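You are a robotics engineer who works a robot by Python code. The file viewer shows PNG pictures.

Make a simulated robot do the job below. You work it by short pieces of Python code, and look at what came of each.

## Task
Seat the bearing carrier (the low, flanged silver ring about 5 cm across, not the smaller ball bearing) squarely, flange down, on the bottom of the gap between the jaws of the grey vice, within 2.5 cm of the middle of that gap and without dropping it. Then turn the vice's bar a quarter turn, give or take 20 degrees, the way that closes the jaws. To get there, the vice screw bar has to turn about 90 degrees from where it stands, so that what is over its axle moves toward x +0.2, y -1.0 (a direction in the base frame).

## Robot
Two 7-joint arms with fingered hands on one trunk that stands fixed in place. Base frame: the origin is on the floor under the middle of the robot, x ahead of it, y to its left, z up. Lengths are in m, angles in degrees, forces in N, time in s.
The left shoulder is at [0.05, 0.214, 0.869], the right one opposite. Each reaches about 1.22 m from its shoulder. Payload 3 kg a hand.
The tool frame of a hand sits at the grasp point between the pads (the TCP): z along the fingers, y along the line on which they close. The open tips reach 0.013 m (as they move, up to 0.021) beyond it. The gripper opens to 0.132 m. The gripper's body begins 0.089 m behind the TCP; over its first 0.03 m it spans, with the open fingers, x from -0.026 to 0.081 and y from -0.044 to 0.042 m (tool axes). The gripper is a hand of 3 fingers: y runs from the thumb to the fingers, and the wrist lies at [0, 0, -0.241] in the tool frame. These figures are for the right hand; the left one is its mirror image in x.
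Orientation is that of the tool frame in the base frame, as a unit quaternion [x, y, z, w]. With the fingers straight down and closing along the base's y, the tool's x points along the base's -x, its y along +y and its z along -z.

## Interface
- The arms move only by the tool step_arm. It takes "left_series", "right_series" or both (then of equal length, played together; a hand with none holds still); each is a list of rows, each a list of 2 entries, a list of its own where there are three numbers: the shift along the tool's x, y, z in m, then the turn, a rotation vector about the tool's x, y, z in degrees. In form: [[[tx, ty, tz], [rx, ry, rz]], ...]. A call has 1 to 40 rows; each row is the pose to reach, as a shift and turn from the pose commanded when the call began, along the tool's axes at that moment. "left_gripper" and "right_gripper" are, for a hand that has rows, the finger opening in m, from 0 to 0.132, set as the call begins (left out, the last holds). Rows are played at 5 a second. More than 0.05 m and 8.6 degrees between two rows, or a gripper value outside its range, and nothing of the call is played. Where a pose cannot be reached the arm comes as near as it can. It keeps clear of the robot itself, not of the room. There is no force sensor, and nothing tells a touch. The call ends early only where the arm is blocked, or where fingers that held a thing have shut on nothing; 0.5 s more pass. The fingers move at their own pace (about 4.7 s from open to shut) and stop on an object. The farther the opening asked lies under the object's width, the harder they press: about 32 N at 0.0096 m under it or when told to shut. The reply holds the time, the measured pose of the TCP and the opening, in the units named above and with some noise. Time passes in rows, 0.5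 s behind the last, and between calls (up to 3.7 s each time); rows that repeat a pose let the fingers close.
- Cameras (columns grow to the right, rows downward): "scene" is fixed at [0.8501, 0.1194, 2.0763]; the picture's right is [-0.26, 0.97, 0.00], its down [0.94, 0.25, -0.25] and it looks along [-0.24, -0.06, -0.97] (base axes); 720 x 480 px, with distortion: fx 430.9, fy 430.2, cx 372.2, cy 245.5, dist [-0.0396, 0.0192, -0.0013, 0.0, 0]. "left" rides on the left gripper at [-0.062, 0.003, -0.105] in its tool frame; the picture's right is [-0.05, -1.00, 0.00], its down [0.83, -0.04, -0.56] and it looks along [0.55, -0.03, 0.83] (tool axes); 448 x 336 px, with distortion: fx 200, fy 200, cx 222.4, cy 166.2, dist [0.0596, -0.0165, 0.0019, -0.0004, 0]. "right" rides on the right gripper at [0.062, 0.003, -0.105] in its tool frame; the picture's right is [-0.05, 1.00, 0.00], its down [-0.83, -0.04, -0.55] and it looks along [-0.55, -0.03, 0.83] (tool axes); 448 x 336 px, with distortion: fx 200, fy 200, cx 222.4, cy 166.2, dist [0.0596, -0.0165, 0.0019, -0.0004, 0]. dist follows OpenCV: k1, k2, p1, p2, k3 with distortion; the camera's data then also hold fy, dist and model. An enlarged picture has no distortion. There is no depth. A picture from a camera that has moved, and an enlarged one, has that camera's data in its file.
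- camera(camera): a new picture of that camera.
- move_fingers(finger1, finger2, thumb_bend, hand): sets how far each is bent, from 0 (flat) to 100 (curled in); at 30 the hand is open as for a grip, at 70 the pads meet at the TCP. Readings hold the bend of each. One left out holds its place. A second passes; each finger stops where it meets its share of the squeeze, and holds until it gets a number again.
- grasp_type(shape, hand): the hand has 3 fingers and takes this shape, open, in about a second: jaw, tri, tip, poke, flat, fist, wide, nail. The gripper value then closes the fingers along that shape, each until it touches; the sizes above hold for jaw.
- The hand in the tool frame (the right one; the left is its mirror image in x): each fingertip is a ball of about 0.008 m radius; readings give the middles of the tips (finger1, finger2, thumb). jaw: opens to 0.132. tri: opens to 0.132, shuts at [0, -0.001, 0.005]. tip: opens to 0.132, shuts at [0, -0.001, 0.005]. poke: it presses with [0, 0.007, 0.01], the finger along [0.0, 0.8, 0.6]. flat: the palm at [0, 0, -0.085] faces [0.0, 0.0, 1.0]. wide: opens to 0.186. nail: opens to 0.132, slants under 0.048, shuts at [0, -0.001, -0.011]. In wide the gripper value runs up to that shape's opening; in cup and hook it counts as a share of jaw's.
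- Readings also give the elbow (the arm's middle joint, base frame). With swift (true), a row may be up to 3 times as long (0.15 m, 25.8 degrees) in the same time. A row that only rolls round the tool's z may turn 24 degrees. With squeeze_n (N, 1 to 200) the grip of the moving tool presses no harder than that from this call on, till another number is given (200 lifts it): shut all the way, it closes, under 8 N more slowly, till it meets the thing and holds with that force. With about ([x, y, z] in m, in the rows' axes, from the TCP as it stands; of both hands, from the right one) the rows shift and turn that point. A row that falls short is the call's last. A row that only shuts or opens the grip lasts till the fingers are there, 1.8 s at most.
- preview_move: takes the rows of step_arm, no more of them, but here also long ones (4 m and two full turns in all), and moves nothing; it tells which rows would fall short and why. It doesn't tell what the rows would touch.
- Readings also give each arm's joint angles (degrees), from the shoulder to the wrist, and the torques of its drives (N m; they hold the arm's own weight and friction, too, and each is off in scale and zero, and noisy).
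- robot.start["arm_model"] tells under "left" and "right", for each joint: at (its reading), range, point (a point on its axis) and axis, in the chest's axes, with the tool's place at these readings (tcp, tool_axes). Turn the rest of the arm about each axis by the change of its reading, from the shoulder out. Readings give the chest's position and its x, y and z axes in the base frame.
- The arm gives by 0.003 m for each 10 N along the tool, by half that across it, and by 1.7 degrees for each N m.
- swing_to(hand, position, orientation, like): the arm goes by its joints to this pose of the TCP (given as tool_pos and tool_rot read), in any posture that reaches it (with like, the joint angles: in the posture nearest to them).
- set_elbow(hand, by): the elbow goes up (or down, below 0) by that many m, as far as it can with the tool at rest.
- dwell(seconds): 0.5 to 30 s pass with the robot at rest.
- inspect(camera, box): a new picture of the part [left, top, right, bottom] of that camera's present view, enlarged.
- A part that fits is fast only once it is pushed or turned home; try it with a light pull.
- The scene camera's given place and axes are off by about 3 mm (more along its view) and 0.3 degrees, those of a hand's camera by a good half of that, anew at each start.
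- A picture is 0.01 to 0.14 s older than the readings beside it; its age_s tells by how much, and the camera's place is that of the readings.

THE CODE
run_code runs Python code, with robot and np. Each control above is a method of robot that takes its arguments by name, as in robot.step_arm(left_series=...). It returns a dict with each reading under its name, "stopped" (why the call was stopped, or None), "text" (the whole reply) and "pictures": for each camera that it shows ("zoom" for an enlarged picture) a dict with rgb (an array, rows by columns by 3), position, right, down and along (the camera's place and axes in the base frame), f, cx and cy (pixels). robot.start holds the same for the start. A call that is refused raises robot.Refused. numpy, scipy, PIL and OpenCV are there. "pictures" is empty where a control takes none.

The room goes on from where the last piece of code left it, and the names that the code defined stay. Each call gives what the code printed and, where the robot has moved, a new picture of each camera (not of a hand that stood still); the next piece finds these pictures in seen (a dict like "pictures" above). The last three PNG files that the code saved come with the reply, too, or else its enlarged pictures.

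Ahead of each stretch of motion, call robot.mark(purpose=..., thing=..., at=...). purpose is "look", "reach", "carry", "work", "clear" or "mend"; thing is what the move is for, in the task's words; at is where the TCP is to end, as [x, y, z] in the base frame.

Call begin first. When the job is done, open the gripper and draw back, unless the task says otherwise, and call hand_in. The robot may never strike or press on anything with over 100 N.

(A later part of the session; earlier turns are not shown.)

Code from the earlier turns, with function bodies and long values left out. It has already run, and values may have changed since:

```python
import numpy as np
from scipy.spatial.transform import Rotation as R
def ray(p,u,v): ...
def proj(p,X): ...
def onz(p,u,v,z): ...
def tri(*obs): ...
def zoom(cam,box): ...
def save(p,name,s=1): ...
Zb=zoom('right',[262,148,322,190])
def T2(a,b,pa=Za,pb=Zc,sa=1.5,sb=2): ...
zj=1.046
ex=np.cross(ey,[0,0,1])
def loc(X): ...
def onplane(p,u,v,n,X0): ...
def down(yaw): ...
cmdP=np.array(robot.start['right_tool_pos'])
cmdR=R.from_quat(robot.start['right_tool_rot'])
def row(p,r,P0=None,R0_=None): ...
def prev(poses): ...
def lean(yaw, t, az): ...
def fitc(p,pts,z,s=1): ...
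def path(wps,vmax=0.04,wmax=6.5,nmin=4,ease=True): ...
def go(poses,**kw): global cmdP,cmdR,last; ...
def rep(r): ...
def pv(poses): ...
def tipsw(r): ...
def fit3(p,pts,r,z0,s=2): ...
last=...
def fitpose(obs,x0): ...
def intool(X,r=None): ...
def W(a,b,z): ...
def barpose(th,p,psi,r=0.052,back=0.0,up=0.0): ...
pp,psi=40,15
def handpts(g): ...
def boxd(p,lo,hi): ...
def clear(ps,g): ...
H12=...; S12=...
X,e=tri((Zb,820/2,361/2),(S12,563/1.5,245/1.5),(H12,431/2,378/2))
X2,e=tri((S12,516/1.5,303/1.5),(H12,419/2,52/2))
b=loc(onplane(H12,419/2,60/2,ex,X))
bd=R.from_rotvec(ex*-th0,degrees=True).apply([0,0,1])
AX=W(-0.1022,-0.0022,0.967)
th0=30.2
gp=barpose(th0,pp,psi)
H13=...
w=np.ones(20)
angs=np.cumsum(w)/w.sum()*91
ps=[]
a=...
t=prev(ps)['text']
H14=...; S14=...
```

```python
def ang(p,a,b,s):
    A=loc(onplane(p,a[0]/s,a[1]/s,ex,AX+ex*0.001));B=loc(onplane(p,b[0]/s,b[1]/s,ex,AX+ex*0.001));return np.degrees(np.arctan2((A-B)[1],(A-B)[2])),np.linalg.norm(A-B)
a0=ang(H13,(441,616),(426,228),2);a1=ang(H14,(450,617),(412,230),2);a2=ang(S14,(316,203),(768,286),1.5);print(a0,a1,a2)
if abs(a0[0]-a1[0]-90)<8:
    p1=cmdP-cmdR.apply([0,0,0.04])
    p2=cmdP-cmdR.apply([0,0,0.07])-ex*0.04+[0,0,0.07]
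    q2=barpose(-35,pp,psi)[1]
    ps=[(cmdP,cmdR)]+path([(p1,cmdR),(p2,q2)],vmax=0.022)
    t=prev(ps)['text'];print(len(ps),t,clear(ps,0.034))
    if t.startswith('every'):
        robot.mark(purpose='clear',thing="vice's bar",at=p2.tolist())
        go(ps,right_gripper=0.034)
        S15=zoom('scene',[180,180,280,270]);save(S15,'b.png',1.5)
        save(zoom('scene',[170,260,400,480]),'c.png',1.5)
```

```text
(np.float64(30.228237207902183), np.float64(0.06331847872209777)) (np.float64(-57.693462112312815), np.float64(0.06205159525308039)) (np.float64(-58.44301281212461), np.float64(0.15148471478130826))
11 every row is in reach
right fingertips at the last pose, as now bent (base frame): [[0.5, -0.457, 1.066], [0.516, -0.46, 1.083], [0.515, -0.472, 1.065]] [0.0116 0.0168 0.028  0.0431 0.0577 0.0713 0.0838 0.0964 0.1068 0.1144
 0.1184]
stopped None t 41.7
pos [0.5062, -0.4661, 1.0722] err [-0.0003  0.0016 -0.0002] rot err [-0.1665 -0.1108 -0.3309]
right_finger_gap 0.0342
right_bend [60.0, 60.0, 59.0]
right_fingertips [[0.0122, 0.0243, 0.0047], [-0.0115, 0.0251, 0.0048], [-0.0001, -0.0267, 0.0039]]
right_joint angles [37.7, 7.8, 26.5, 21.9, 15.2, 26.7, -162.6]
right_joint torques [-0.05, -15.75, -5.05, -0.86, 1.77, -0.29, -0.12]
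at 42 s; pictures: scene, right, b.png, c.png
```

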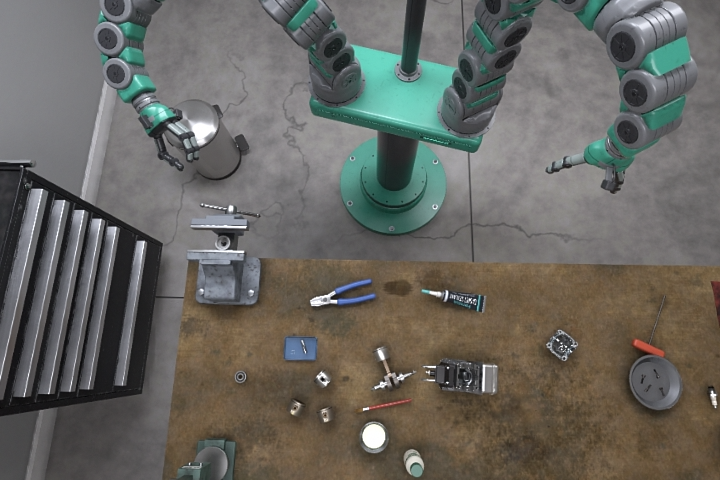

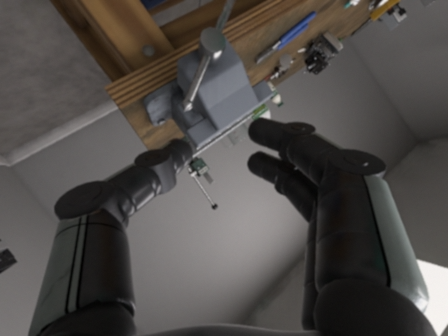

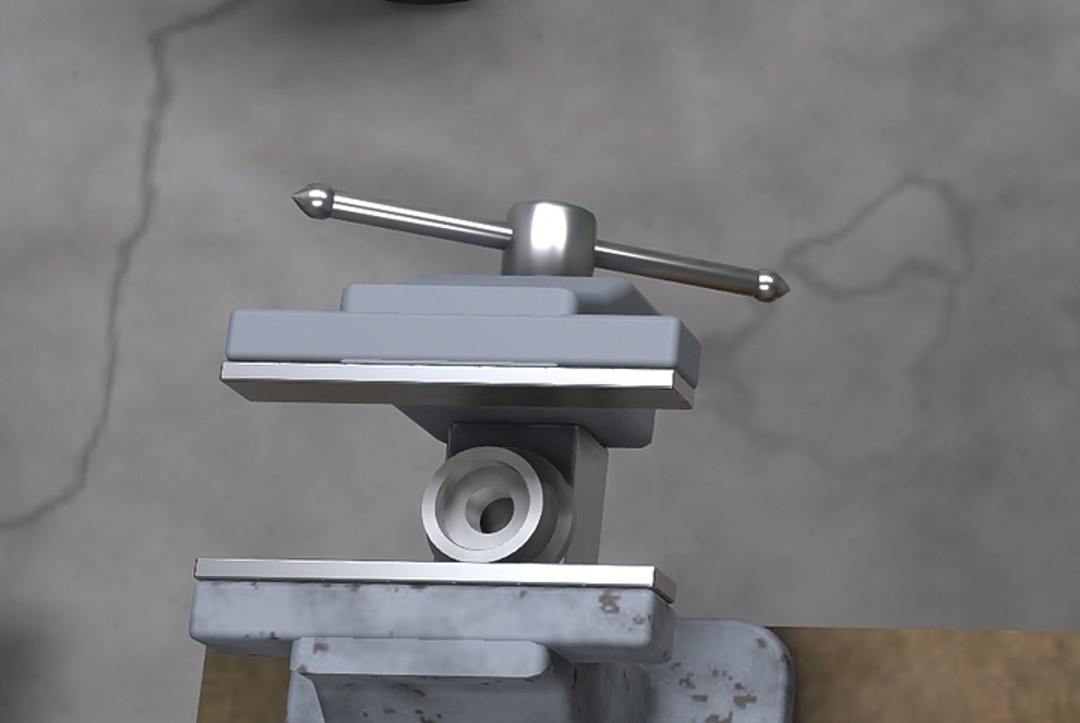

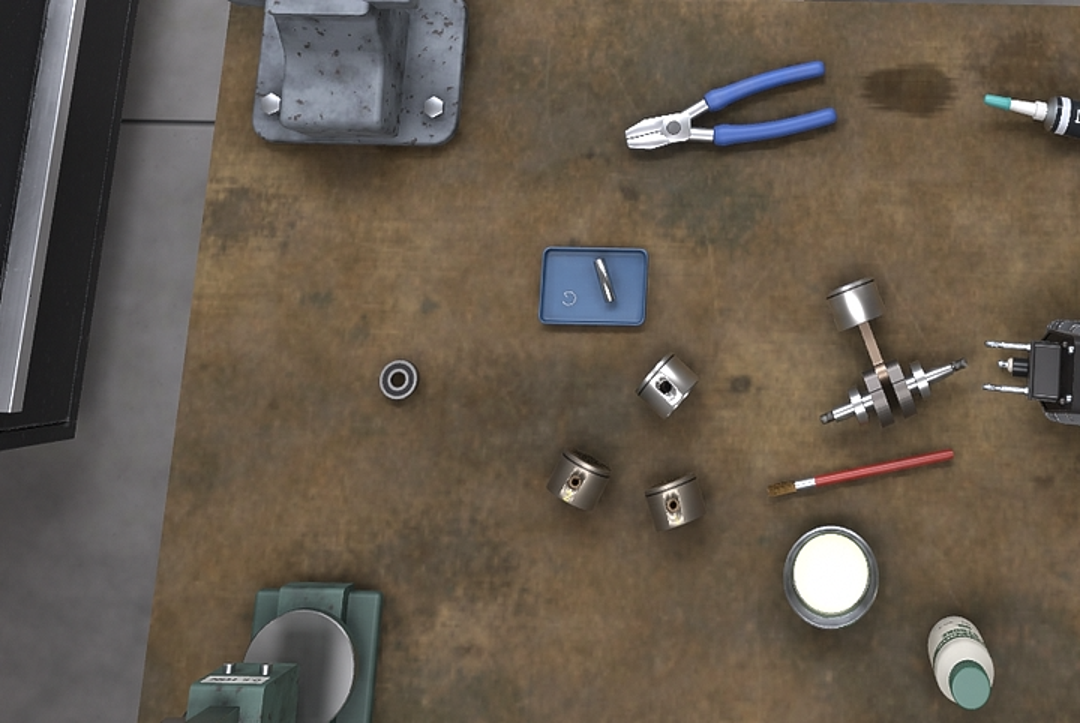

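```python
print('turn',a0[0]-ang(S15,(315,201),(768,286),1.5)[0])
c=fitc(S15,[(422,508),(443,463),(487,446),(528,463),(543,500),(522,545),(478,561),(437,545)],1.003,1.5);print(loc(np.r_[c[:2],1.003]),c[2])
print('gap',(onz(S15,196/1.5,559/1.5,zj)-onz(S15,221/1.5,379/1.5,zj))@ex)
```

```text
turn 87.95521624774474
[-0.0003 -0.0001  1.003 ] 0.01938731850299524
gap 0.05809873339456222
at 42 s; pictures: none, as the robot has not moved
```

Request:
hand_in()

```text
Handed in.
```

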